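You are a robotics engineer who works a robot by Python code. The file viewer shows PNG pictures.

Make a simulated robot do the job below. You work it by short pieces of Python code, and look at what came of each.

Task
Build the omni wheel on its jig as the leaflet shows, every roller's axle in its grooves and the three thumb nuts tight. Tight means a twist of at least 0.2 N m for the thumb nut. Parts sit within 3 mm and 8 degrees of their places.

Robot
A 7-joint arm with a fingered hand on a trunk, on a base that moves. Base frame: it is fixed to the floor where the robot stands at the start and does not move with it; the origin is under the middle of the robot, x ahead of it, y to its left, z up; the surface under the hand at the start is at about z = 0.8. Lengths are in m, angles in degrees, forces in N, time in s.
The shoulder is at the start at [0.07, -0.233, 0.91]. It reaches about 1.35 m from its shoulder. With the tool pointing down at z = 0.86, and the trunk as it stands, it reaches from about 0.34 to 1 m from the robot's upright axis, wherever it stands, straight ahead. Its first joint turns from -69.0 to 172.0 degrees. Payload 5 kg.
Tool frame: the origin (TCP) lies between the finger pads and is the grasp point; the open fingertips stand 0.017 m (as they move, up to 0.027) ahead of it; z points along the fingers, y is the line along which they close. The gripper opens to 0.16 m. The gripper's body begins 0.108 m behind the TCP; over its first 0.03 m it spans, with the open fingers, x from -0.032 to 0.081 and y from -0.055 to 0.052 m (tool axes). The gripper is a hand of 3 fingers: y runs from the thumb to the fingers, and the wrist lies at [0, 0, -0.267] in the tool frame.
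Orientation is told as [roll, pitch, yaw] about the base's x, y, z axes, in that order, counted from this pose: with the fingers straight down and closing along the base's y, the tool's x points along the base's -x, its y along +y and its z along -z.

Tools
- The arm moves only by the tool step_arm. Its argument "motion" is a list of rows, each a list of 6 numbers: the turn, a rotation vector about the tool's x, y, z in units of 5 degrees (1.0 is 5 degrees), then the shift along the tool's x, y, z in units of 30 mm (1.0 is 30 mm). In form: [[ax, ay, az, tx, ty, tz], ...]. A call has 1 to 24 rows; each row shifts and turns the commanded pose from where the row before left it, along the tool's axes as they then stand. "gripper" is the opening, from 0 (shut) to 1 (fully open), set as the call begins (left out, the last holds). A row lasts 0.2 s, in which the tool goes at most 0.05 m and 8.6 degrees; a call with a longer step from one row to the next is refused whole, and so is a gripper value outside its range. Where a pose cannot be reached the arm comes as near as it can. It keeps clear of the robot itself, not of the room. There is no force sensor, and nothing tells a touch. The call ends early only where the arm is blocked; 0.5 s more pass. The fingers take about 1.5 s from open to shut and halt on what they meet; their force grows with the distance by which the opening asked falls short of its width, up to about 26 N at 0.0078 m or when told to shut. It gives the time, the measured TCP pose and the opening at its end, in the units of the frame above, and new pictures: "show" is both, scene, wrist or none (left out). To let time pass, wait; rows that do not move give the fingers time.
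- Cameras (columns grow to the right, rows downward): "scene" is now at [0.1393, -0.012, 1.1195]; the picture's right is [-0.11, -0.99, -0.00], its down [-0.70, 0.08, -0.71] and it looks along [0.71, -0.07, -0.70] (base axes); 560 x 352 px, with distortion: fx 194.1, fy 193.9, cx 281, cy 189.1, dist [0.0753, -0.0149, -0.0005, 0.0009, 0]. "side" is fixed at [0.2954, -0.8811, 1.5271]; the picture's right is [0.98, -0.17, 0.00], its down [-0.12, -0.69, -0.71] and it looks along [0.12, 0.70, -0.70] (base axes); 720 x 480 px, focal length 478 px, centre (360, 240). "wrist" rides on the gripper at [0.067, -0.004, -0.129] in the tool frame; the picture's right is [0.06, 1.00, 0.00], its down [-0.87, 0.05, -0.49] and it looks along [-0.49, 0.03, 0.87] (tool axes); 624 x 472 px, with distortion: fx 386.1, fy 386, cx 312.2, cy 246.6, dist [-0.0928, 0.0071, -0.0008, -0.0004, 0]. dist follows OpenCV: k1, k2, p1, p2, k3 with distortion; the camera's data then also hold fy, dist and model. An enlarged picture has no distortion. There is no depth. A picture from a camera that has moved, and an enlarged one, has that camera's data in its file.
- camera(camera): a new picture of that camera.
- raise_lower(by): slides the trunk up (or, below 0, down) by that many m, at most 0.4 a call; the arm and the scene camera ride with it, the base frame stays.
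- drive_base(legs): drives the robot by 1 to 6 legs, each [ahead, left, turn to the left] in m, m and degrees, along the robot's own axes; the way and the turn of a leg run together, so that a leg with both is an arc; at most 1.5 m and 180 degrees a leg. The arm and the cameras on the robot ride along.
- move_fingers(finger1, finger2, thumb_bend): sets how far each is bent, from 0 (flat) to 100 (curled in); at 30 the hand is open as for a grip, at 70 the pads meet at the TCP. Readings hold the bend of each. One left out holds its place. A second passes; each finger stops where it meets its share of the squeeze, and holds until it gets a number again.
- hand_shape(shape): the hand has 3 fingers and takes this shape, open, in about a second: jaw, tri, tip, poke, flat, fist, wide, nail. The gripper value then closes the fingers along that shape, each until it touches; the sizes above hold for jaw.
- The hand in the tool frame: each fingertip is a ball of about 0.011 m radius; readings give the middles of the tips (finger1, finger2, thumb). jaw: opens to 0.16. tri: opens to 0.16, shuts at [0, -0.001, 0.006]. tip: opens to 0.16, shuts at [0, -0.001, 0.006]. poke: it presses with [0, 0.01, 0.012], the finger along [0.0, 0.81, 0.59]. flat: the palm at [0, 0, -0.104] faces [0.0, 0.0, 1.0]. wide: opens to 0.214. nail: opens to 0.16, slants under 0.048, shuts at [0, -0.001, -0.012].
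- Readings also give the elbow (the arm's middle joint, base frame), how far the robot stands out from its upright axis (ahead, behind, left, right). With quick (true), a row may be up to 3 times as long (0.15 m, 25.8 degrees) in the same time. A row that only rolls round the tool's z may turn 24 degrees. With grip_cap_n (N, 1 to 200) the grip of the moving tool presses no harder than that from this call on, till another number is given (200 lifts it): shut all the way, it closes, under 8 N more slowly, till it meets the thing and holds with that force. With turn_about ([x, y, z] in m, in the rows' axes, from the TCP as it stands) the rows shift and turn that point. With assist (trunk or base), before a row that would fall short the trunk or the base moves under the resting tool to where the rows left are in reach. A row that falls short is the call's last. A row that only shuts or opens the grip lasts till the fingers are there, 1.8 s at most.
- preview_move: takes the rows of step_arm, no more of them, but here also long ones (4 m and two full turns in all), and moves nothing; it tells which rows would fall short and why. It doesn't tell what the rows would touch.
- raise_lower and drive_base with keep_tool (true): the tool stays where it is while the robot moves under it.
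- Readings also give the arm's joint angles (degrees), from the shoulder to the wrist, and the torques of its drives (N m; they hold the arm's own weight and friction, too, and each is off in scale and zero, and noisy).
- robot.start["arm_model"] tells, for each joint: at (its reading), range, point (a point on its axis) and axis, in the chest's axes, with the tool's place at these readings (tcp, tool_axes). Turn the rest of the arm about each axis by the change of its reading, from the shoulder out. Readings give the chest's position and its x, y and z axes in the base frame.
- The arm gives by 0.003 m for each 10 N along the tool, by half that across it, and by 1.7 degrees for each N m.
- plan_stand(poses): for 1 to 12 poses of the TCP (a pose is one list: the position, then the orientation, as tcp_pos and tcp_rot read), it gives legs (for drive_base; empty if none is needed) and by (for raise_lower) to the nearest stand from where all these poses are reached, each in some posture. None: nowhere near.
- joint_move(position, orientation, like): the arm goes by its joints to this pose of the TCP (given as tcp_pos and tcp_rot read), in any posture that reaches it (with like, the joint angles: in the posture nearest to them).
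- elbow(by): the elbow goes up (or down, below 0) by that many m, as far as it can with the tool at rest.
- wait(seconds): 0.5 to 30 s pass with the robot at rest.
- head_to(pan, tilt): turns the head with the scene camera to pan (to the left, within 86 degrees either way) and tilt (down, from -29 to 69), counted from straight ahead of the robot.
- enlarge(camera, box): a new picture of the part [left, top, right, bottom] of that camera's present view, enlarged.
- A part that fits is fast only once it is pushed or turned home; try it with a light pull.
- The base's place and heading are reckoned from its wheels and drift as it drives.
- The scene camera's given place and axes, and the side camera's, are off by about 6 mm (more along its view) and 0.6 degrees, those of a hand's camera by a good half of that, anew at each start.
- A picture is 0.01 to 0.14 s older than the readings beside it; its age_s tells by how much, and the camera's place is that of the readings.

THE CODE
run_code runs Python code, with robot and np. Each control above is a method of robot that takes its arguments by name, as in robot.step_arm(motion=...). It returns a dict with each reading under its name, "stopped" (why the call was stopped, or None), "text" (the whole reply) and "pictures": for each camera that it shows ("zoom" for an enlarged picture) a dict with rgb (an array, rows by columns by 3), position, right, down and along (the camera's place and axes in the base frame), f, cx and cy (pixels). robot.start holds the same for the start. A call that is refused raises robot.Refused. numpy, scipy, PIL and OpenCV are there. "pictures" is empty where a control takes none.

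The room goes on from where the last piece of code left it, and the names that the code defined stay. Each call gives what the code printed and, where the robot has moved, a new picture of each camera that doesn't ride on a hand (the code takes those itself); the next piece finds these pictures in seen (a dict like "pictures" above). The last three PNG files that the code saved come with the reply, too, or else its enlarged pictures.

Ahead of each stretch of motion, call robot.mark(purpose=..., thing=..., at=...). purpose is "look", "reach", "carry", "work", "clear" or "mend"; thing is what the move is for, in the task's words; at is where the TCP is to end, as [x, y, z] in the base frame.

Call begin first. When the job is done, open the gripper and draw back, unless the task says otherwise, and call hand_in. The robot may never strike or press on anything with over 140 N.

Request:
begin()

```text
The code runs in /workdir/runs/start0.
time_s: 0.0
tcp_pos: [0.6869, -0.0967, 1.0972]
tcp_rot: [0.1, 0.1, -0.1]
grip_width: 0.1601
shape: jaw
bend: [30.0, 30.0, 30.0]
fingertips: [[0.015, 0.0892, 0.0071], [-0.0146, 0.0906, 0.0073], [-0.0001, -0.0918, 0.005]]
joint angles: [155.6, 15.0, -128.9, 88.4, -83.7, 61.6, 53.7]
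joint torques: [34.32, -1.27, 12.0, -13.96, -0.01, -0.3, -0.07]
elbow: [0.3185, -0.3488, 1.3997]
trunk travel left (down, up): [-0.3, 0.64]
robot x, y, heading: [-0.0016, 0.0019, 0.1]
stands out: [0.751, 0.28, 0.28, 0.45]
chest position: [0.0028, -0.0024, 0.9104]
chest axes: [[1.0, 0.0, -0.0035], [0.0, 1.0, 0.0025], [0.0035, -0.0025, 1.0]]
head pan, tilt: [-6.1, 44.5]
at 0 s; pictures: scene, side
```

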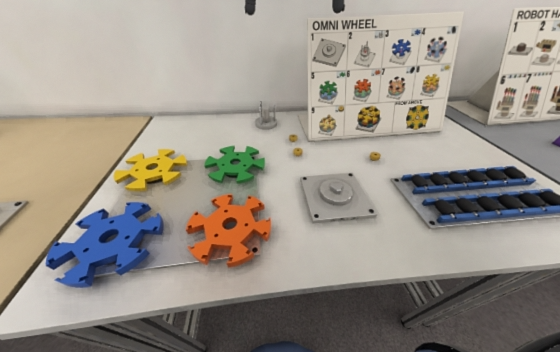

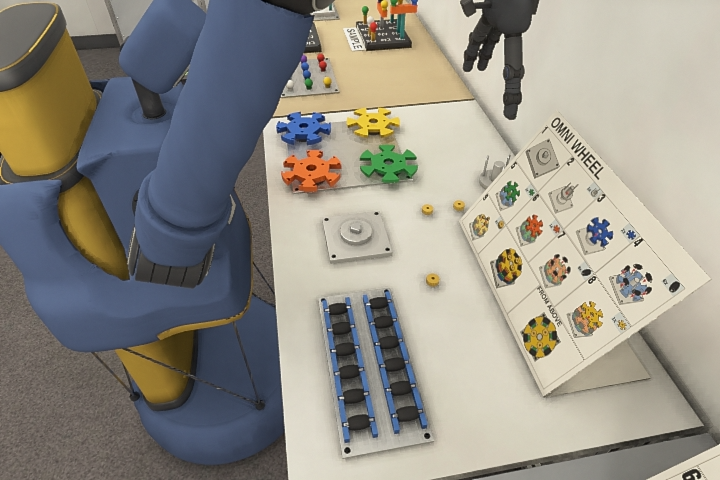

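```python
import json
print({k:v for k,v in robot.start.items() if k not in('pictures','text')})
from PIL import Image
def save(im,name):
    Image.fromarray(im).save(name)
r=robot.enlarge(camera='scene',box=[300,10,470,145])
p=r['pictures']['zoom']; print({k:v for k,v in p.items() if k!='rgb'},p['rgb'].shape)
save(p['rgb'],'a.png')
r=robot.enlarge(camera='side',box=[450,110,715,400])
save(r['pictures']['zoom']['rgb'],'b.png')
```

```text
{'stopped': None, 'time_s': 0.0, 'tcp_pos': [0.6869, -0.0967, 1.0972], 'tcp_rot': [0.1, 0.1, -0.1], 'grip_width': 0.1601, 'shape': 'jaw', 'bend': [30.0, 30.0, 30.0], 'fingertips': [[0.015, 0.0892, 0.0071], [-0.0146, 0.0906, 0.0073], [-0.0001, -0.0918, 0.005]], 'joint angles': [155.6, 15.0, -128.9, 88.4, -83.7, 61.6, 53.7], 'joint torques': [34.32, -1.27, 12.0, -13.96, -0.01, -0.3, -0.07], 'elbow': [0.3185, -0.3488, 1.3997], 'trunk travel left (down, up)': [-0.3, 0.64], 'robot x, y, heading': [-0.0016, 0.0019, 0.1], 'stands out': [0.751, 0.28, 0.28, 0.45], 'chest position': [0.0028, -0.0024, 0.9104], 'chest axes': [[1.0, 0.0, -0.0035], [0.0, 1.0, 0.0025], [0.0035, -0.0025, 1.0]], 'head pan, tilt': [-6.1, 44.5], 'arm_model': {'at': [155.58, 15.01, -128.9, 88.4, -83.72, 61.62, 53.74], 'range': [[-66.0, 170.0], [-23.0, 147.0], [-147.0, 147.0], [2.0, 144.0], [-84.0, 84.0], [-115.0, 115.0], [-172.0, 172.0]], 'point': [[0.0668, -0.143, 0.0011], [0.0668, -0.2309, 0.0014], [0.1335, -0.2742, 0.1499], [0.314, -0.3468, 0.4936], [0.6108, -0.0416, 0.5052], [0.6779, -0.0908, 0.4611], [0.6782, -0.0911, 0.4061]], 'axis': [[0.0, -1.0, 0.0025], [0.912, -0.001, -0.4102], [0.3963, -0.2567, 0.8815], [-0.6431, 0.6077, 0.466], [0.3777, -0.2777, 0.8833], [0.5918, 0.8061, 0.0003], [0.0062, -0.0041, -1.0]], 'slides': [False, False, False, False, False, False, False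], 'tcp': [0.6796, -0.0919, 0.1943], 'tool_axes': [[-1.0, 0.0004, -0.0062], [0.0004, 1.0, -0.0041], [0.0062, -0.0041, -1.0]]}}
{'position': array([ 0.1393, -0.012 ,  1.1195]), 'right': array([-0.1066, -0.9943, -0.0021]), 'down': array([-0.7   ,  0.0766, -0.71  ]), 'along': array([ 0.7061, -0.0742, -0.7042]), 'f': 527.1, 'cx': 12.9, 'cy': 463.2, 'age_s': 0.054} (350, 560, 3)
at 0 s; pictures: a.png, b.png
```

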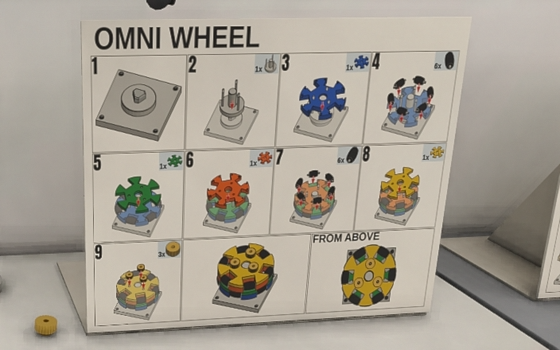

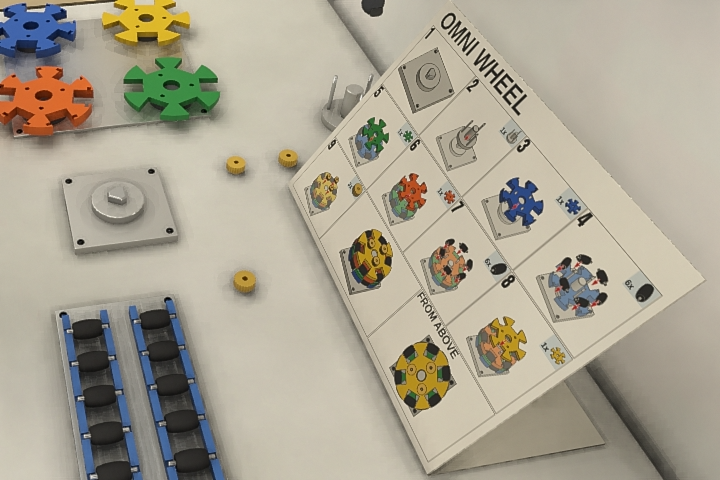

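```python
def zoom(cam,box,name=None):
    r=robot.enlarge(camera=cam,box=box)
    p=r['pictures']['zoom']
    if name: save(p['rgb'],name)
    return p
zoom('scene',[305,28,385,78],'a.png')
zoom('scene',[375,25,465,80],'b.png')
zoom('scene',[305,65,385,115],'c.png')
```

```text
at 0 s; pictures: a.png, b.png, c.png
```

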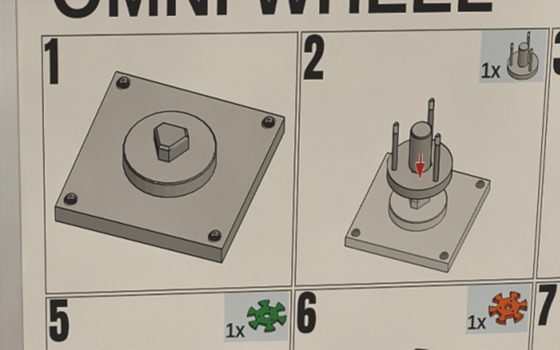

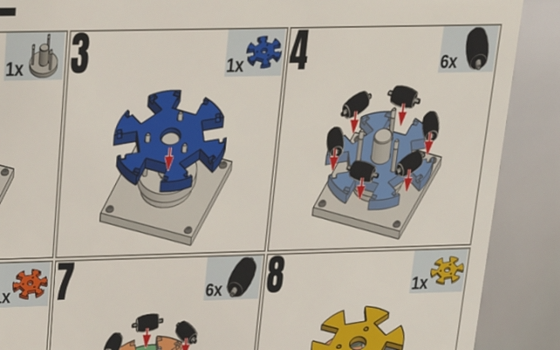

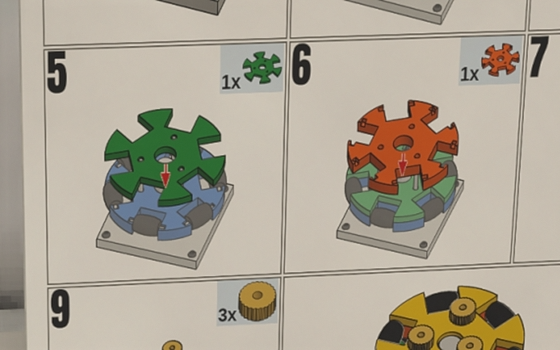

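```python
zoom('scene',[375,62,455,112],'a.png')
zoom('scene',[305,95,385,145],'b.png')
zoom('scene',[375,92,455,142],'c.png')
```

```text
at 0 s; pictures: a.png, b.png, c.png
```

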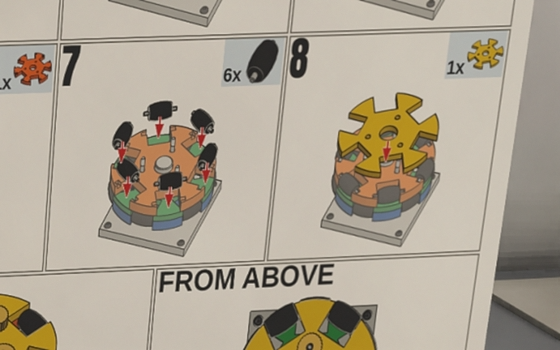

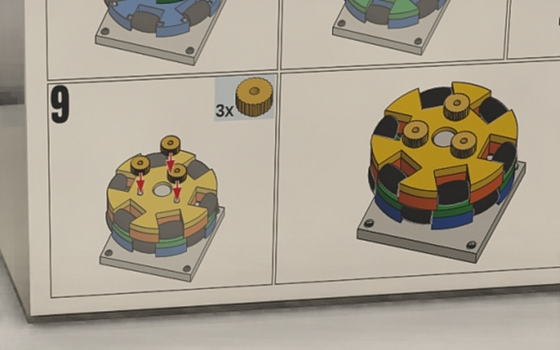

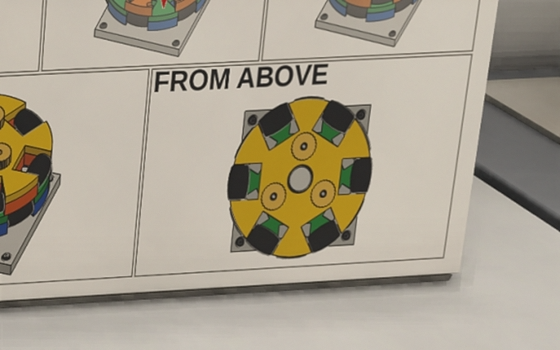

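```python
zoom('side',[310,200,400,270],'a.png')
zoom('side',[270,95,430,200],'b.png')
zoom('side',[400,140,520,230],'c.png')
```

```text
at 0 s; pictures: a.png, b.png, c.png
```

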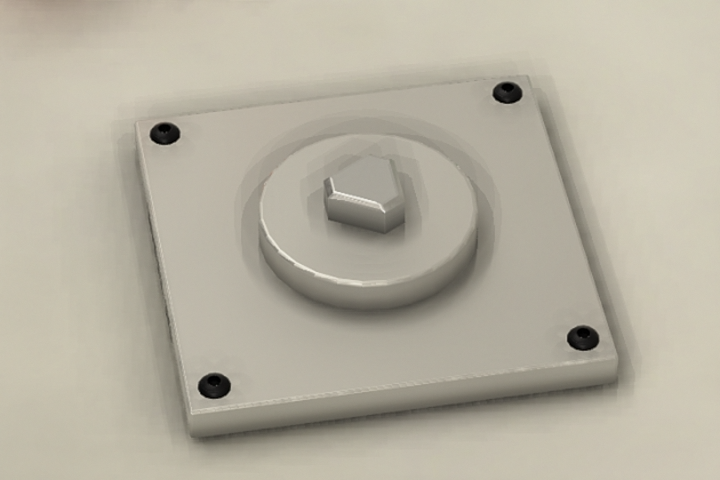

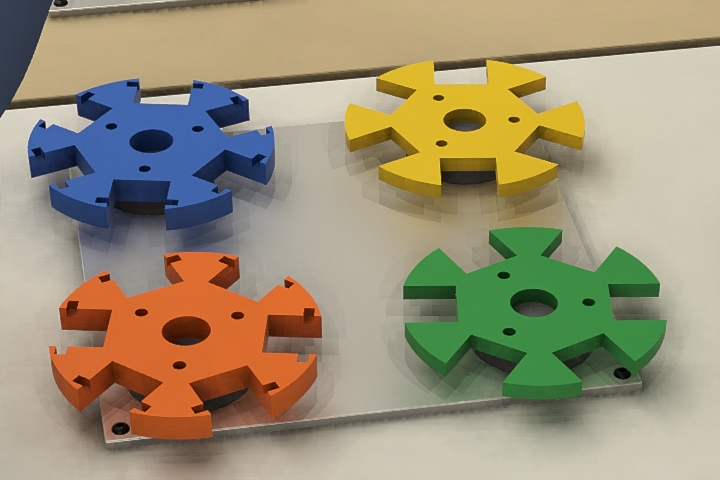

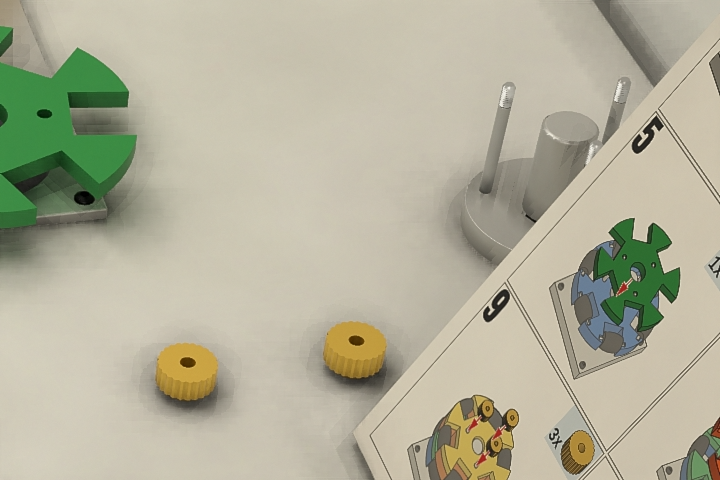

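```python
zoom('scene',[290,165,385,228],'a.png')
zoom('scene',[235,92,315,142],'b.png')
zoom('scene',[385,155,560,240],'c.png')
```

```text
at 0 s; pictures: a.png, b.png, c.png
```

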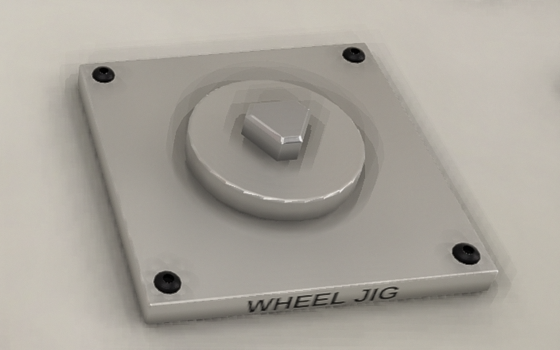

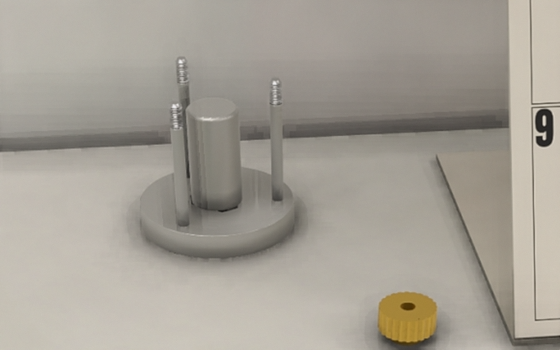

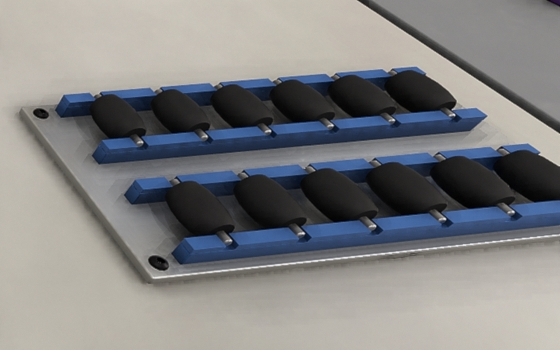

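```python
import cv2, pickle
from scipy.spatial.transform import Rotation as Rot
from scipy.optimize import least_squares
def ray(p,u,v):
    if 'dist' in p and p['dist'] is not None:
        K=np.array([[p['f'],0,p['cx']],[0,p.get('fy',p['f']),p['cy']],[0,0,1.]])
        x,y=cv2.undistortPoints(np.array([[[u,v]]],float),K,np.array(p['dist'],float))[0,0]
    else:
        x=(u-p['cx'])/p['f']; y=(v-p['cy'])/p['f']
    d=np.array(p['right'])*x+np.array(p['down'])*y+np.array(p['along'])
    return np.array(p['position']),d/np.linalg.norm(d)
def onz(p,u,v,z):
    o,d=ray(p,u,v); return o+d*(z-o[2])/d[2]
def proj(p,X):
    X=np.atleast_2d(X)-np.array(p['position'])
    x=X@np.array(p['right']);y=X@np.array(p['down']);z=X@np.array(p['along'])
    x=x/z;y=y/z
    if 'dist' in p and p['dist'] is not None:
        k1,k2,p1,p2,k3=p['dist']; r2=x*x+y*y; s=1+k1*r2+k2*r2**2+k3*r2**3
        x,y=x*s+2*p1*x*y+p2*(r2+2*x*x), y*s+p1*(r2+2*y*y)+2*p2*x*y
    return np.stack([p['f']*x+p['cx'],p.get('fy',p['f'])*y+p['cy']],-1)
def tri(obs):
    A=np.zeros((3,3));b=np.zeros(3);R=[]
    for p,u,v in obs:
        o,d=ray(p,u,v);M=np.eye(3)-np.outer(d,d);A+=M;b+=M@o;R.append((o,M))
    X=np.linalg.solve(A,b)
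    return X,[round(float(np.linalg.norm(M@(X-o))),4) for o,M in R]
Z={}
Z['side_jig']=zoom('side',[310,200,400,270])
Z['scene_jig']=zoom('scene',[290,165,385,228])
Z['side_hub']=zoom('side',[400,140,520,230])
Z['scene_hub']=zoom('scene',[235,92,315,142])
for k in Z: print(k,{a:b for a,b in Z[k].items() if a!='rgb'},Z[k]['rgb'].shape)
S,C=Z['side_jig'],Z['scene_jig']
for a,b in [((164,130),(166,279)),((507,90),(103,73)),((583,335),(354,53)),((214,383),(466,251))]:
    print(tri([(S,*a),(C,*b)]))
print('key',tri([(S,366,180),(C,277,118)]))
S,C=Z['side_hub'],Z['scene_hub']
print('hub top',tri([(S,570,126),(C,213,107)]))
print('nut',tri([(S,356,340),(C,408,306)]))
print(tri([(S,508,84),(C,176,105)]),tri([(S,624,79),(C,182,58)]))
```

```text
side_jig {'position': array([ 0.2954, -0.8811,  1.5271]), 'right': array([ 0.9849, -0.1733,  0.    ]), 'down': array([-0.1216, -0.6912, -0.7124]), 'along': array([ 0.1235,  0.7016, -0.7018]), 'f': 3281.1, 'cx': 394.3, 'cy': 274.3, 'age_s': 0.057} (480, 720, 3)
scene_jig {'position': array([ 0.1393, -0.012 ,  1.1195]), 'right': array([-0.1066, -0.9943, -0.0021]), 'down': array([-0.7   ,  0.0766, -0.71  ]), 'along': array([ 0.7061, -0.0742, -0.7042]), 'f': 1080.5, 'cx': -28.5, 'cy': 133.8, 'age_s': 0.054} (350, 560, 3)
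side_hub {'position': array([ 0.2954, -0.8811,  1.5271]), 'right': array([ 0.9849, -0.1733,  0.    ]), 'down': array([-0.1216, -0.6912, -0.7124]), 'along': array([ 0.1235,  0.7016, -0.7018]), 'f': 2551.9, 'cx': -173.3, 'cy': 533.3, 'age_s': 0.057} (480, 720, 3)
scene_hub {'position': array([ 0.1393, -0.012 ,  1.1195]), 'right': array([-0.1066, -0.9943, -0.0021]), 'down': array([-0.7   ,  0.0766, -0.71  ]), 'along': array([ 0.7061, -0.0742, -0.7042]), 'f': 1369.5, 'cx': 321.9, 'cy': 676.7, 'age_s': 0.054} (350, 560, 3)
(array([ 0.3579    , -0.10150562,  0.8246428 ]), [0.0001, 0.0001])
(array([ 0.46887203, -0.10082859,  0.82248153]), [0.0016, 0.0016])
(array([ 0.47088216, -0.21032447,  0.82016912]), [0.0005, 0.0005])
(array([ 0.35985878, -0.21071324,  0.82125093]), [0.001, 0.001])
key (array([ 0.41419812, -0.15444994,  0.84189176]), [0.0004, 0.0004])
hub top (array([ 0.77683222, -0.02754754,  0.8638084 ]), [0.0035, 0.0035])
nut (array([ 0.65988671, -0.10290601,  0.82213181]), [0.0025, 0.0025])
(array([ 0.75204116, -0.01028271,  0.87624853]), [0.0042, 0.0042]) (array([ 0.80424403, -0.01500137,  0.87643317]), [0.0037, 0.0037])
at 0 s; pictures: 017_zoom.png, 018_zoom.png, 019_zoom.png
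```

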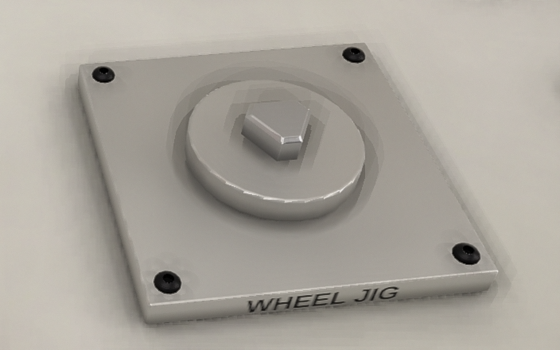

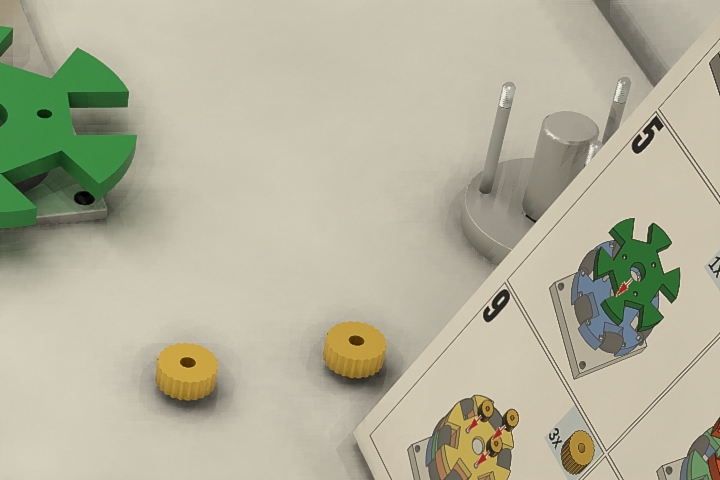

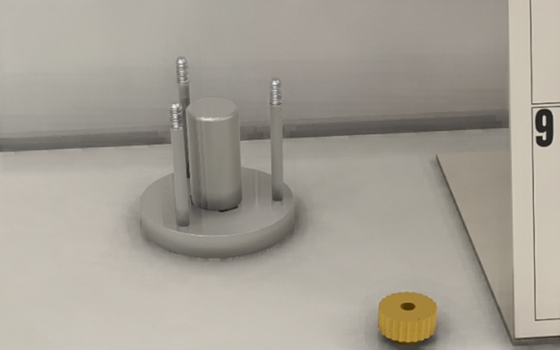

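```python
r=robot.camera(camera='wrist')
print(r['text'])
W0=r['pictures']['wrist']; print({a:b for a,b in W0.items() if a!='rgb'})
save(W0['rgb'],'a.png')
zoom('side',[400,0,580,120],'b.png')
zoom('side',[310,280,450,460],'c.png')
```

```text
taken
{'position': array([ 0.6196, -0.1016,  1.228 ]), 'right': array([-0.0591,  0.9983,  0.0017]), 'down': array([0.8703, 0.0506, 0.4899]), 'along': array([ 0.489 ,  0.0304, -0.8718]), 'f': 386.1, 'cx': 312.2, 'cy': 246.6, 'fy': 386.0, 'dist': array([-0.0928,  0.0071, -0.0008, -0.0004,  0.    ]), 'model': 'radial', 'age_s': 0.042}
at 0 s; pictures: a.png, b.png, c.png
```

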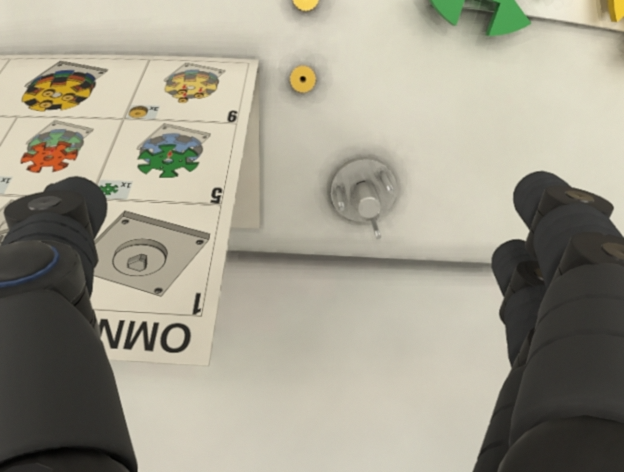

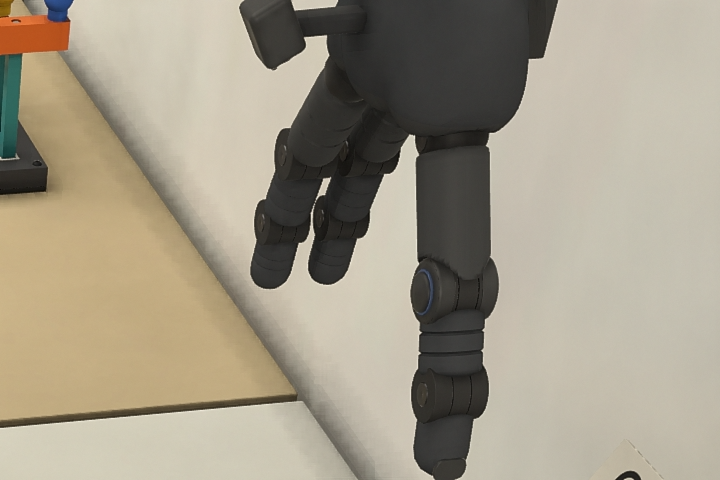

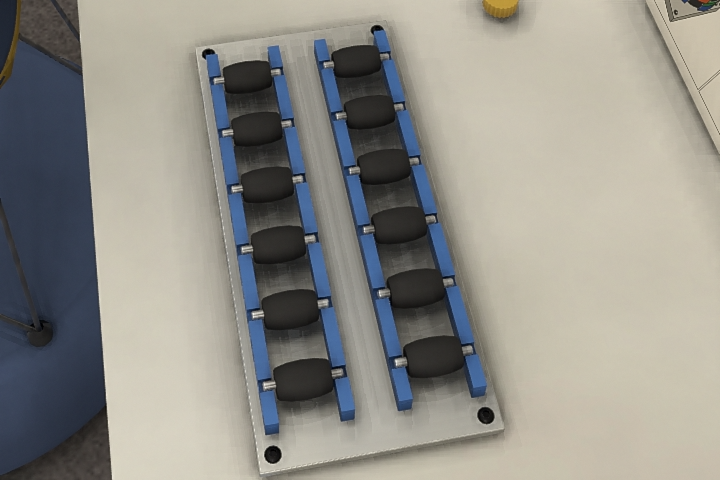

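```python
Z['w0_hub']=zoom('wrist',[315,150,420,250],'a.png')
Z['w0_nuts']=zoom('wrist',[250,0,370,110],'b.png')
Z['w0_pl']=zoom('wrist',[420,0,624,100],'c.png')
for k in ['w0_hub','w0_nuts']: print(k,{a:b for a,b in Z[k].items() if a!='rgb'},Z[k]['rgb'].shape)
```

```text
w0_hub {'position': array([ 0.6196, -0.1016,  1.228 ]), 'right': array([-0.0591,  0.9983,  0.0017]), 'down': array([0.8703, 0.0506, 0.4899]), 'along': array([ 0.489 ,  0.0304, -0.8718]), 'f': 1794.6, 'cx': 51.6, 'cy': 454.8, 'age_s': 0.042} (471, 624, 3)
w0_nuts {'position': array([ 0.6196, -0.1016,  1.228 ]), 'right': array([-0.0591,  0.9983,  0.0017]), 'down': array([0.8703, 0.0506, 0.4899]), 'along': array([ 0.489 ,  0.0304, -0.8718]), 'f': 1529.6, 'cx': 320.7, 'cy': 1018.2, 'age_s': 0.042} (471, 624, 3)
at 0 s; pictures: a.png, b.png, c.png
```

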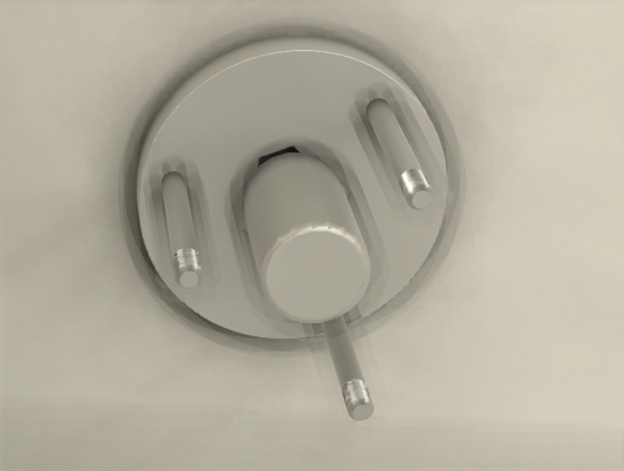

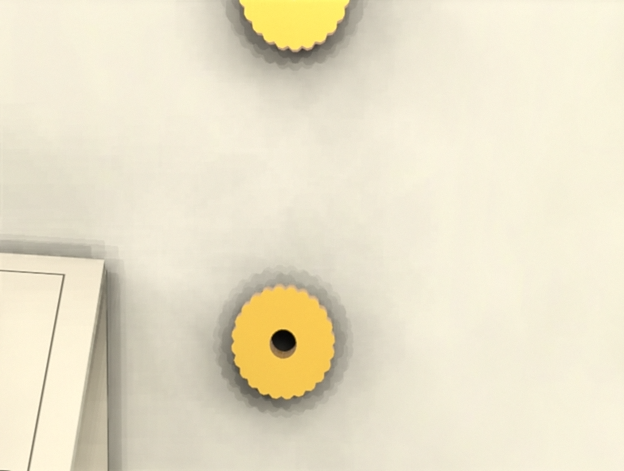

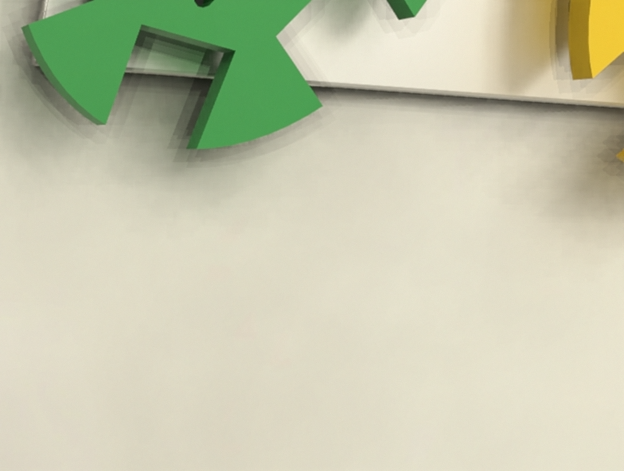

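```python
Z['scene_blue']=zoom('scene',[40,195,175,292],'a.png')
Z['scene_or']=zoom('scene',[175,188,285,272],'b.png')
Z['scene_yg']=zoom('scene',[105,135,275,200],'c.png')
```

```text
at 0 s; pictures: a.png, b.png, c.png
```

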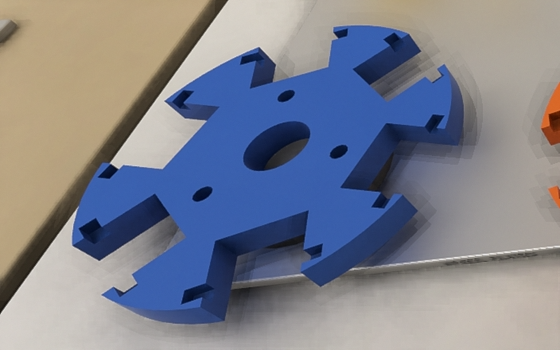

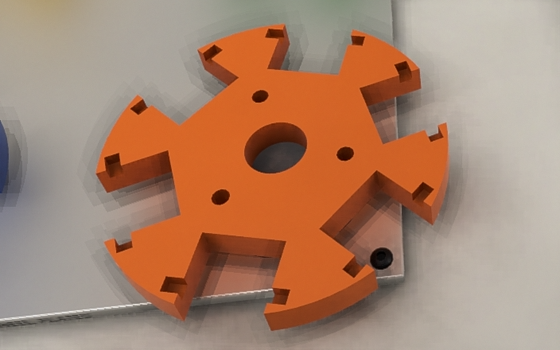

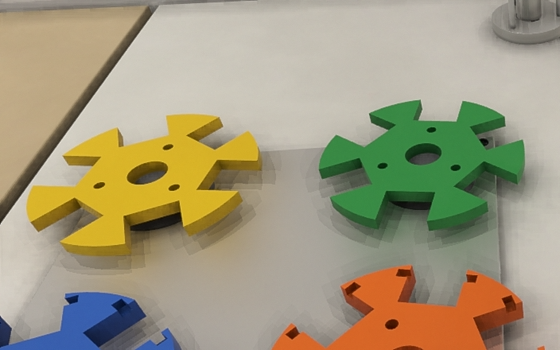

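```python
Z['side_blue']=zoom('side',[265,102,345,152],'a.png')
Z['side_or']=zoom('side',[270,143,350,197],'b.png')
Z['side_green']=zoom('side',[350,138,430,190],'c.png')
Z['side_yel']=zoom('side',[335,98,415,148])
```

```text
at 0 s; pictures: a.png, b.png, c.png
```

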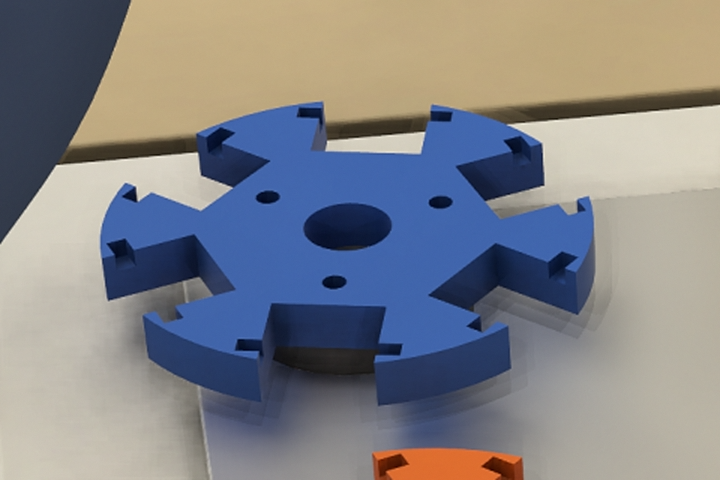

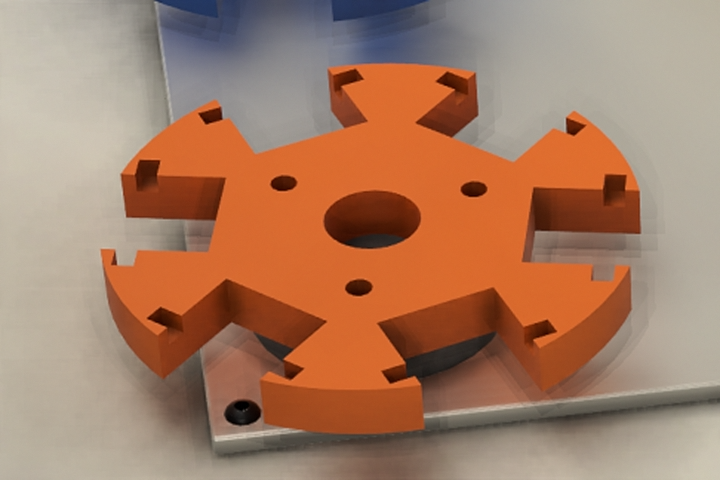

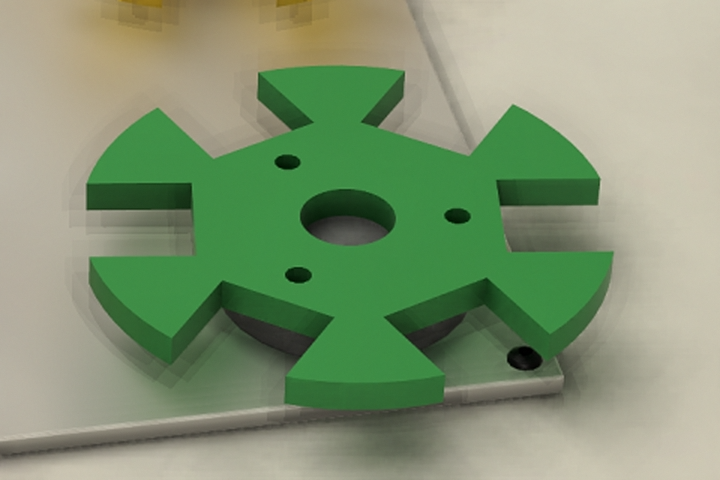

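```python
np.set_printoptions(precision=4,suppress=True,linewidth=160)
def T(name,*obs):
    X,e=tri([(Z[k],u,v) for k,u,v in obs]); print(name,X,e); return X
B=[T('blue c',('side_blue',348,226),('scene_blue',277,146)),
T('b1',('side_blue',268,197),('scene_blue',202,194)),
T('b2',('side_blue',441,202),('scene_blue',286,96)),
T('b3',('side_blue',334,282),('scene_blue',339,152))]
O=[T('or c',('side_or',372,219),('scene_or',276,148)),
T('o1',('side_or',284,183),('scene_or',220,197)),
T('o2',('side_or',474,189),('scene_or',260,96)),
T('o3',('side_or',359,287),('scene_or',345,154))]
G=[T('gr c',('side_green',348,217),('scene_yg',423,154)),
T('g1',('side_green',287,162),('scene_yg',382,166)),
T('g2',('side_green',457,216),('scene_yg',431,130)),
T('g3',('side_green',298,275),('scene_yg',456,168))]
H=[T('hub top',('side_hub',570,126),('scene_hub',213,107),('w0_hub',316,277)),
T('s1',('side_hub',508,84),('scene_hub',176,105),('w0_hub',422,199)),
T('s2',('side_hub',624,79),('scene_hub',182,58),('w0_hub',362,411)),
T('s3',('scene_hub',276,80),('w0_hub',189,279))]
T('nut',('side_hub',356,340),('scene_hub',408,306),('w0_nuts',283,344))
save(Z['side_yel']['rgb'],'a.png')
```

```text
blue c [0.339  0.2345 0.8541] [0.0051, 0.0051]
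b1 [0.3172 0.2519 0.8559] [0.005, 0.005]
b2 [0.3676 0.245  0.8527] [0.0052, 0.0052]
b3 [0.3324 0.2058 0.8543] [0.0045, 0.0045]
or c [0.3411 0.0546 0.85  ] [0.0026, 0.0026]
o1 [0.3194 0.0734 0.8514] [0.0024, 0.0024]
o2 [0.3696 0.0638 0.8493] [0.0028, 0.0028]
o3 [0.3351 0.0269 0.8494] [0.002, 0.002]
gr c [0.5307 0.0595 0.8395] [0.0037, 0.0037]
g1 [0.5194 0.0866 0.8401] [0.0039, 0.0039]
g2 [0.5603 0.0555 0.8389] [0.0037, 0.0037]
g3 [0.5117 0.036  0.8396] [0.0036, 0.0036]
hub top [ 0.7756 -0.0301  0.8645] [0.0045, 0.0035, 0.0033]
s1 [ 0.7513 -0.0127  0.8767] [0.0052, 0.004, 0.0032]
s2 [ 0.8024 -0.0179  0.8771] [0.005, 0.0036, 0.0035]
s3 [ 0.7746 -0.0603  0.8719] [0.0019, 0.0019]
nut [ 0.6593 -0.105   0.823 ] [0.0031, 0.0029, 0.0027]
at 0 s; pictures: a.png
```

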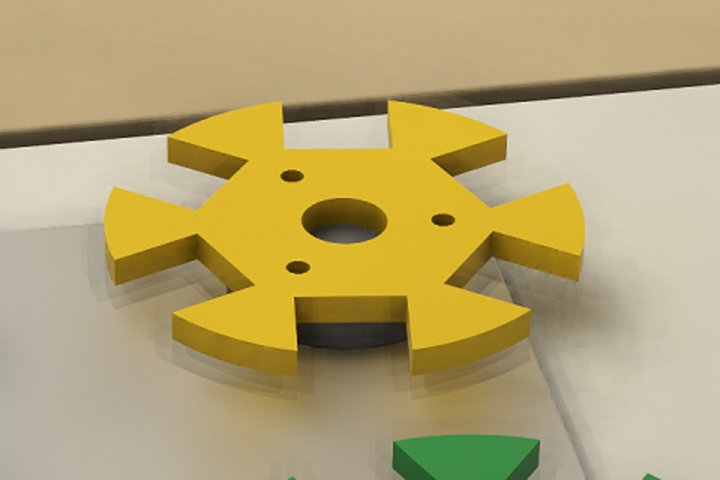

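```python
Z['side_r1']=zoom('side',[312,283,408,347],'a.png')
Z['side_r2']=zoom('side',[332,385,440,460],'b.png')
Z['scene_r1']=zoom('scene',[388,165,480,230],'c.png')
```

```text
at 0 s; pictures: a.png, b.png, c.png
```

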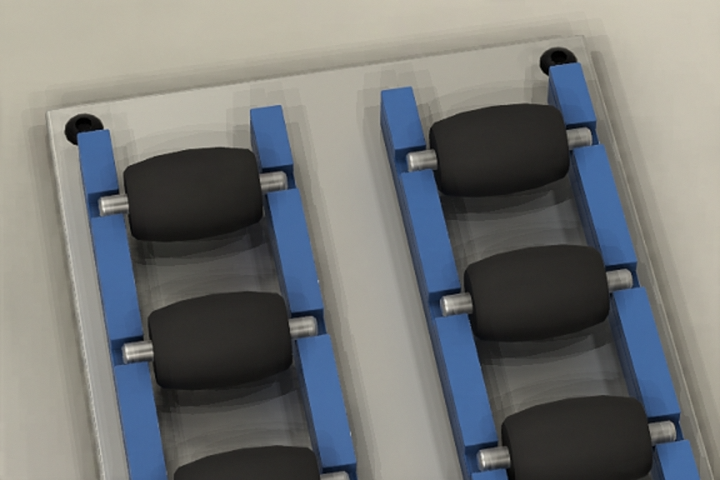

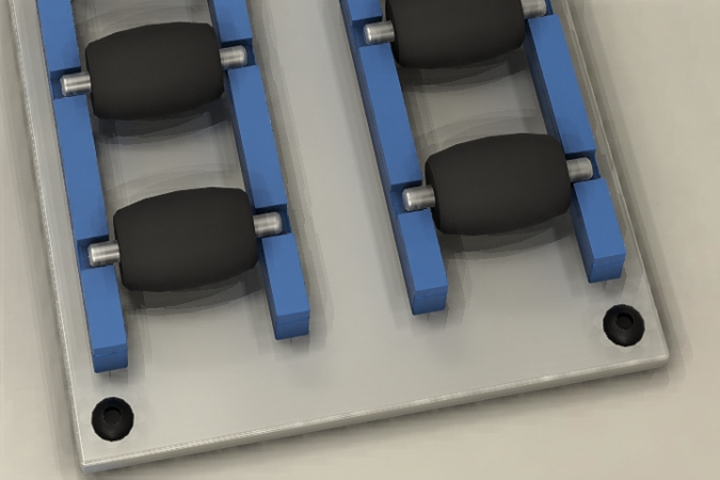

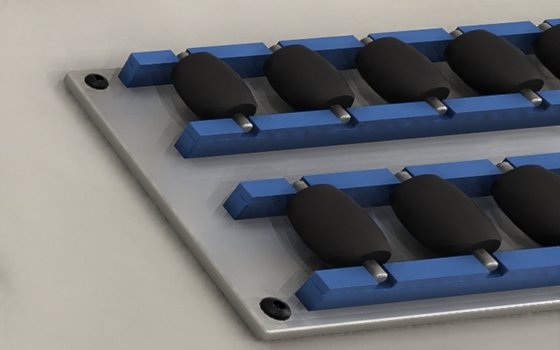

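```python
Z['side_hand']=zoom('side',[450,35,570,125],'a.png')
Z['w0_th']=zoom('wrist',[0,160,150,280],'b.png')
Z['w0_fi']=zoom('wrist',[470,160,624,310],'c.png')
```

```text
at 0 s; pictures: a.png, b.png, c.png
```

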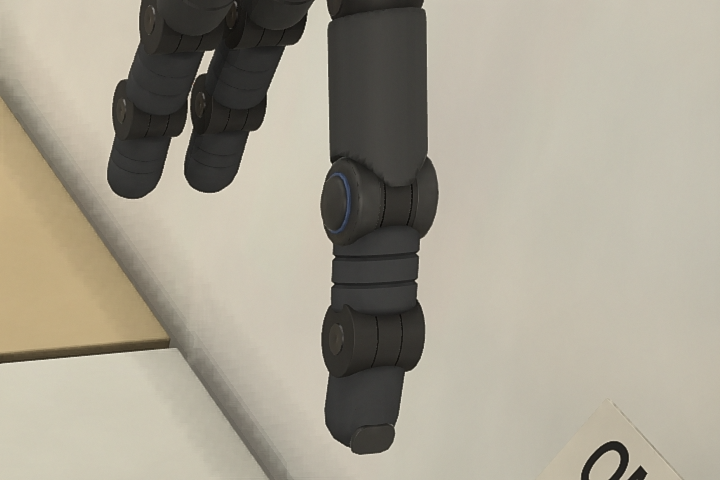

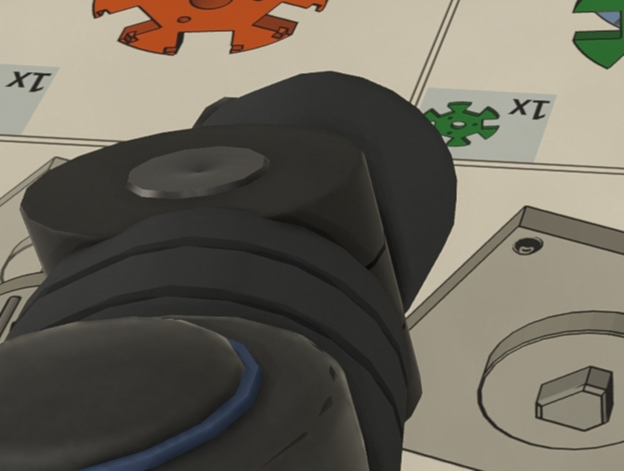

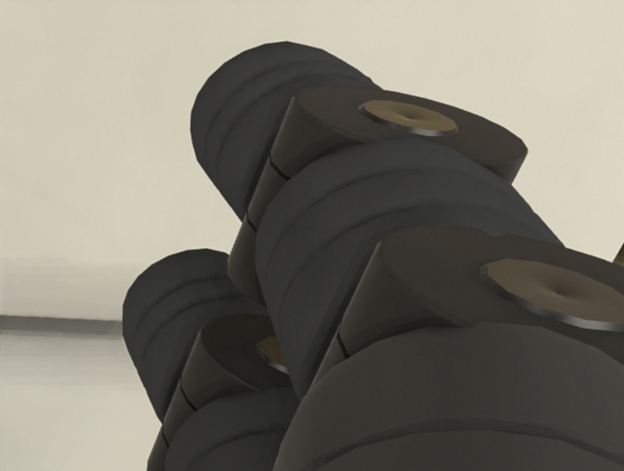

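```python
Z['scene_all']=zoom('scene',[270,110,400,180],'a.png')
Z['side_nut3']=zoom('side',[400,255,470,305],'b.png')
Z['scene_r2']=zoom('scene',[470,155,560,220],'c.png')
```

```text
at 0 s; pictures: a.png, b.png, c.png
```

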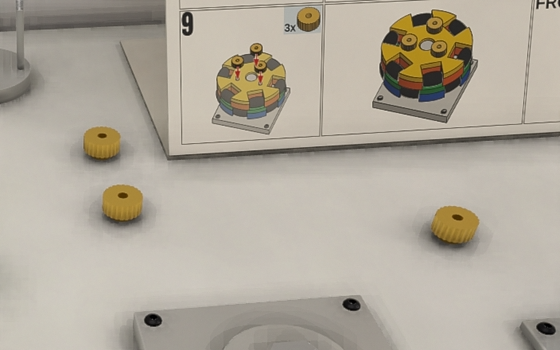

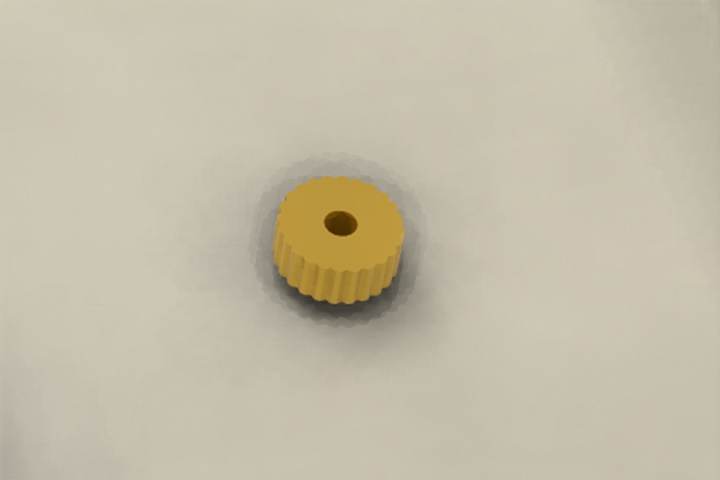

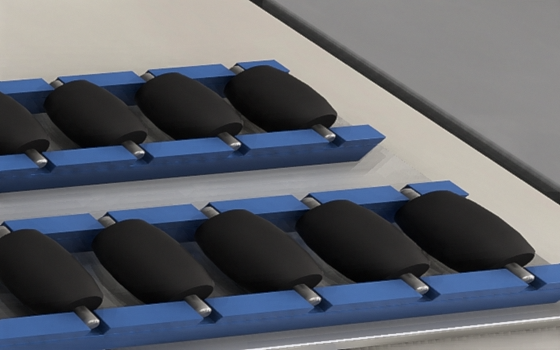

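```python
def camof(k): return 'side' if k.startswith('side') else 'scene' if k.startswith('scene') else 'wrist'
CAL={c:np.zeros(6) for c in ('scene','side','wrist')}
def corr(p,d):
    q={k:v for k,v in p.items()}
    M=np.stack([p['right'],p['down'],p['along']],1)
    U,_,Vt=np.linalg.svd(M);M=U@Vt
    M2=M@Rot.from_rotvec(d[:3]).as_matrix()
    q['position']=np.array(p['position'])+M@d[3:]
    q['right'],q['down'],q['along']=M2.T
    return q
def PC(k): return corr(Z[k],CAL[camof(k)])
OBS={ # name: (zgroup, obs)
'j1':('js',[('side_jig',164,130),('scene_jig',166,279)]),
'j2':('js',[('side_jig',507,90),('scene_jig',103,73)]),
'j3':('js',[('side_jig',583,335),('scene_jig',354,53)]),
'j4':('js',[('side_jig',214,383),('scene_jig',466,251)]),
'bc':('bo',[('side_blue',348,226),('scene_blue',277,146)]),
'b1':('bo',[('side_blue',268,197),('scene_blue',202,194)]),
'b2':('bo',[('side_blue',441,202),('scene_blue',286,96)]),
'b3':('bo',[('side_blue',334,282),('scene_blue',339,152)]),
'oc':('bo',[('side_or',372,219),('scene_or',276,148)]),
'o1':('bo',[('side_or',284,183),('scene_or',220,197)]),
'o2':('bo',[('side_or',474,189),('scene_or',260,96)]),
'o3':('bo',[('side_or',359,287),('scene_or',345,154)]),
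'gc':('gy',[('side_green',348,217),('scene_yg',423,154)]),
'g1':('gy',[('side_green',287,162),('scene_yg',382,166)]),
'g2':('gy',[('side_green',457,216),('scene_yg',431,130)]),
'g3':('gy',[('side_green',298,275),('scene_yg',456,168)]),
'yc':('gy',[('side_yel',345,220),('scene_yg',147,174)]),
'y1':('gy',[('side_yel',292,176),('scene_yg',99,185)]),
'y2':('gy',[('side_yel',443,219),('scene_yg',168,147)]),
'y3':('gy',[('side_yel',298,267),('scene_yg',174,187)]),
'gk1':('gy',[('side_green',613,251),('w0_pl',104,125)]),
'gk2':('gy',[('side_green',599,178),('w0_pl',197,149)]),
'gk3':('gy',[('side_green',513,104),('w0_pl',323,105)]),
'ht':(None,[('side_hub',570,126),('scene_hub',213,107),('w0_hub',316,277)]),
's1':('st',[('side_hub',508,84),('scene_hub',176,105),('w0_hub',422,199)]),
's2':('st',[('side_hub',624,79),('scene_hub',182,58),('w0_hub',362,411)]),
's3':('st',[('scene_hub',276,80),('w0_hub',189,279)]),
'n1':('nt',[('side_hub',356,340),('scene_hub',408,306),('w0_nuts',283,344)]),
'n2':('nt',[('side_hub',187,362),('scene_all',123,195)]),
'n3':('nt',[('side_nut3',340,223),('scene_all',457,217)]),
'k1':('rs',[('side_r1',83,126),('scene_r1',275,306)]),
'k2':('rs',[('side_r1',557,58),('scene_r1',96,79)]),
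'k3':('rs',[('side_r2',112,415)]),
'k4':('rs',[('side_r2',624,321)]),
'a1':('ax',[('side_r1',101,207),('scene_r1',382,276)]),
'a2':('ax',[('side_r1',125,353),('scene_r1',492,264)]),
'a7':('ax',[('side_r1',409,162),('scene_r1',248,128)]),
'a8':('ax',[('side_r1',444,306),('scene_r1',346,118)]),
'a9':('ax',[('side_r1',481,460),('scene_r1',442,109)]),
'a12':('ax',[('side_r2',408,200),('scene_r2',331,136)]),
'a6':('ax',[('side_r2',93,255),('scene_r2',529,278)]),
}
PRI={'scene':np.r_[[np.radians(.6)]*3,.005,.005,.008],'side':np.r_[[np.radians(.6)]*3,.005,.005,.008],'wrist':np.r_[[np.radians(.35)]*3,.003,.003,.004]}
PT={}
def BA(extra=None,verbose=True):
    names=list(OBS); gs=sorted({g for g,_ in OBS.values() if g})
    x0=list(np.concatenate([CAL[c] for c in CAL])); idx={}
    for n in names:
        g,ob=OBS[n]
        X=PT.get(n)
        if X is None: X=tri([(PC(k),u,v) for k,u,v in ob])[0] if len(ob)>1 else onz(PC(ob[0][0]),*ob[0][1:],0.82)
        idx[n]=len(x0); x0+=list(X)
    gi={g:len(x0)+i for i,g in enumerate(gs)}
    x0+=[np.mean([x0[idx[n]+2] for n in names if OBS[n][0]==g]) for g in gs]
    keys={k for n in names for k,_,_ in OBS[n][1]}
    def res(x,rep=False):
        cal={c:x[6*i:6*i+6] for i,c in enumerate(CAL)}
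        P={k:corr(Z[k],cal[camof(k)]) for k in keys}
        r=[cal[c]/PRI[c] for c in cal]
        for n in names:
            X=x[idx[n]:idx[n]+3];g,ob=OBS[n]
            for k,u,v in ob:
                e=(proj(P[k],X)[0]-(u,v)); dist=np.linalg.norm(X-P[k]['position'])
                sig=np.hypot(1.2,0.0002*P[k]['f']/dist)
                r.append(e/sig)
                if rep and np.linalg.norm(e/sig)>2: print('  res',n,k,e)
            if g: r.append([(X[2]-x[gi[g]])/0.0001])
        if extra: r+=extra(cal)
        return np.concatenate(r)
    s=least_squares(res,np.array(x0),x_scale=0.001,loss='soft_l1',f_scale=2)
    x=s.x
    for i,c in enumerate(CAL): CAL[c]=x[6*i:6*i+6].copy()
    for n in names: PT[n]=x[idx[n]:idx[n]+3].copy()
    res(x,True)
    cov=np.linalg.pinv(s.jac.T@s.jac); sd=np.sqrt(np.diag(cov))
    print('cost',s.cost,len(s.fun)-len(x))
    for i,c in enumerate(CAL): print(c,np.degrees(CAL[c][:3]),CAL[c][3:]*1000,'+-',np.degrees(sd[6*i:6*i+3]),sd[6*i+3:6*i+6]*1000)
    if verbose:
        for n in names: print(n,PT[n],(sd[idx[n]:idx[n]+3]*1000).round(1))
BA()
```

```text
cost 8.053515438430185 78
scene [-0.2019  0.4137  0.0951] [-0.5825  0.2515 -6.6583] +- [0.1429 0.1822 0.1664] [3.2703 3.4954 3.8013]
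side [-0.4926  0.168  -0.1049] [0.1183 0.7252 3.5875] +- [0.1483 0.178  0.1952] [3.7571 3.7763 6.5533]
wrist [-0.1482 -0.0296 -0.1958] [-0.4722  0.4776  0.5035] +- [0.3147 0.2986 0.2297] [2.6504 2.6774 3.2348]
j1 [ 0.3605 -0.1068  0.8155] [3.1 2.9 4.1]
j2 [ 0.4718 -0.1066  0.8155] [3.1 2.8 4.1]
j3 [ 0.4725 -0.2182  0.8155] [3.  2.7 4.1]
j4 [ 0.361  -0.2188  0.8155] [3.1 2.8 4.1]
bc [0.3447 0.2463 0.8365] [3.7 4.5 4. ]
b1 [0.3227 0.2667 0.8365] [3.8 4.7 4. ]
b2 [0.3733 0.2551 0.8365] [3.7 4.6 4. ]
b3 [0.3379 0.2168 0.8365] [3.7 4.3 4. ]
oc [0.3455 0.0562 0.8365] [3.4 3.4 4. ]
o1 [0.3237 0.0767 0.8365] [3.4 3.5 4. ]
o2 [0.3742 0.0652 0.8365] [3.3 3.4 4. ]
o3 [0.3391 0.0271 0.8365] [3.3 3.3 4. ]
gc [0.5351 0.0573 0.8308] [3.3 3.4 4.1]
g1 [0.524  0.0853 0.8308] [3.4 3.6 4.1]
g2 [0.5644 0.0528 0.8308] [3.4 3.4 4.1]
g3 [0.5162 0.0337 0.8308] [3.3 3.3 4.1]
yc [0.5342 0.2474 0.8308] [3.7 4.5 4.1]
y1 [0.5232 0.2751 0.8308] [3.8 4.7 4.1]
y2 [0.5637 0.2427 0.8308] [3.7 4.5 4.1]
y3 [0.5154 0.2238 0.8308] [3.6 4.3 4.1]
gk1 [0.6022 0.0297 0.8308] [3.4 3.3 4.1]
gk2 [0.6072 0.0633 0.8308] [3.5 3.5 4.1]
gk3 [0.5922 0.1019 0.8308] [3.5 3.7 4.1]
ht [ 0.779  -0.0332  0.8591] [4.1 3.3 4. ]
s1 [ 0.7544 -0.0156  0.8717] [3.9 3.3 4. ]
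s2 [ 0.8058 -0.0207  0.8717] [4.2 3.4 4. ]
s3 [ 0.7759 -0.0628  0.8717] [4.  3.2 4. ]
n1 [ 0.6619 -0.109   0.817 ] [3.5 3.  4.1]
n2 [ 0.5878 -0.1106  0.817 ] [3.3 2.9 4.1]
n3 [ 0.5419 -0.3116  0.817 ] [3.1 2.9 4.1]
k1 [ 0.3267 -0.3214  0.8094] [3.1 2.9 4.1]
k2 [ 0.4481 -0.3205  0.8094] [3.  2.9 4.1]
k3 [ 0.3282 -0.6025  0.8094] [3.4 4.2 4.1]
k4 [ 0.4498 -0.6019  0.8094] [3.3 4.1 4.1]
a1 [ 0.3274 -0.3557  0.821 ] [3.1 3.  4.1]
a2 [ 0.3278 -0.3984  0.8211] [3.1 3.2 4.1]
a7 [ 0.4029 -0.3552  0.821 ] [3.  3.  4.1]
a8 [ 0.4034 -0.3981  0.821 ] [3.  3.1 4.1]
a9 [ 0.4037 -0.4409  0.821 ] [3.1 3.3 4.1]
a12 [ 0.4046 -0.5696  0.821 ] [3.2 4.  4.1]
a6 [ 0.3289 -0.57    0.8211] [3.3 4.  4.1]
at 0 s; pictures: none, as the robot has not moved
```

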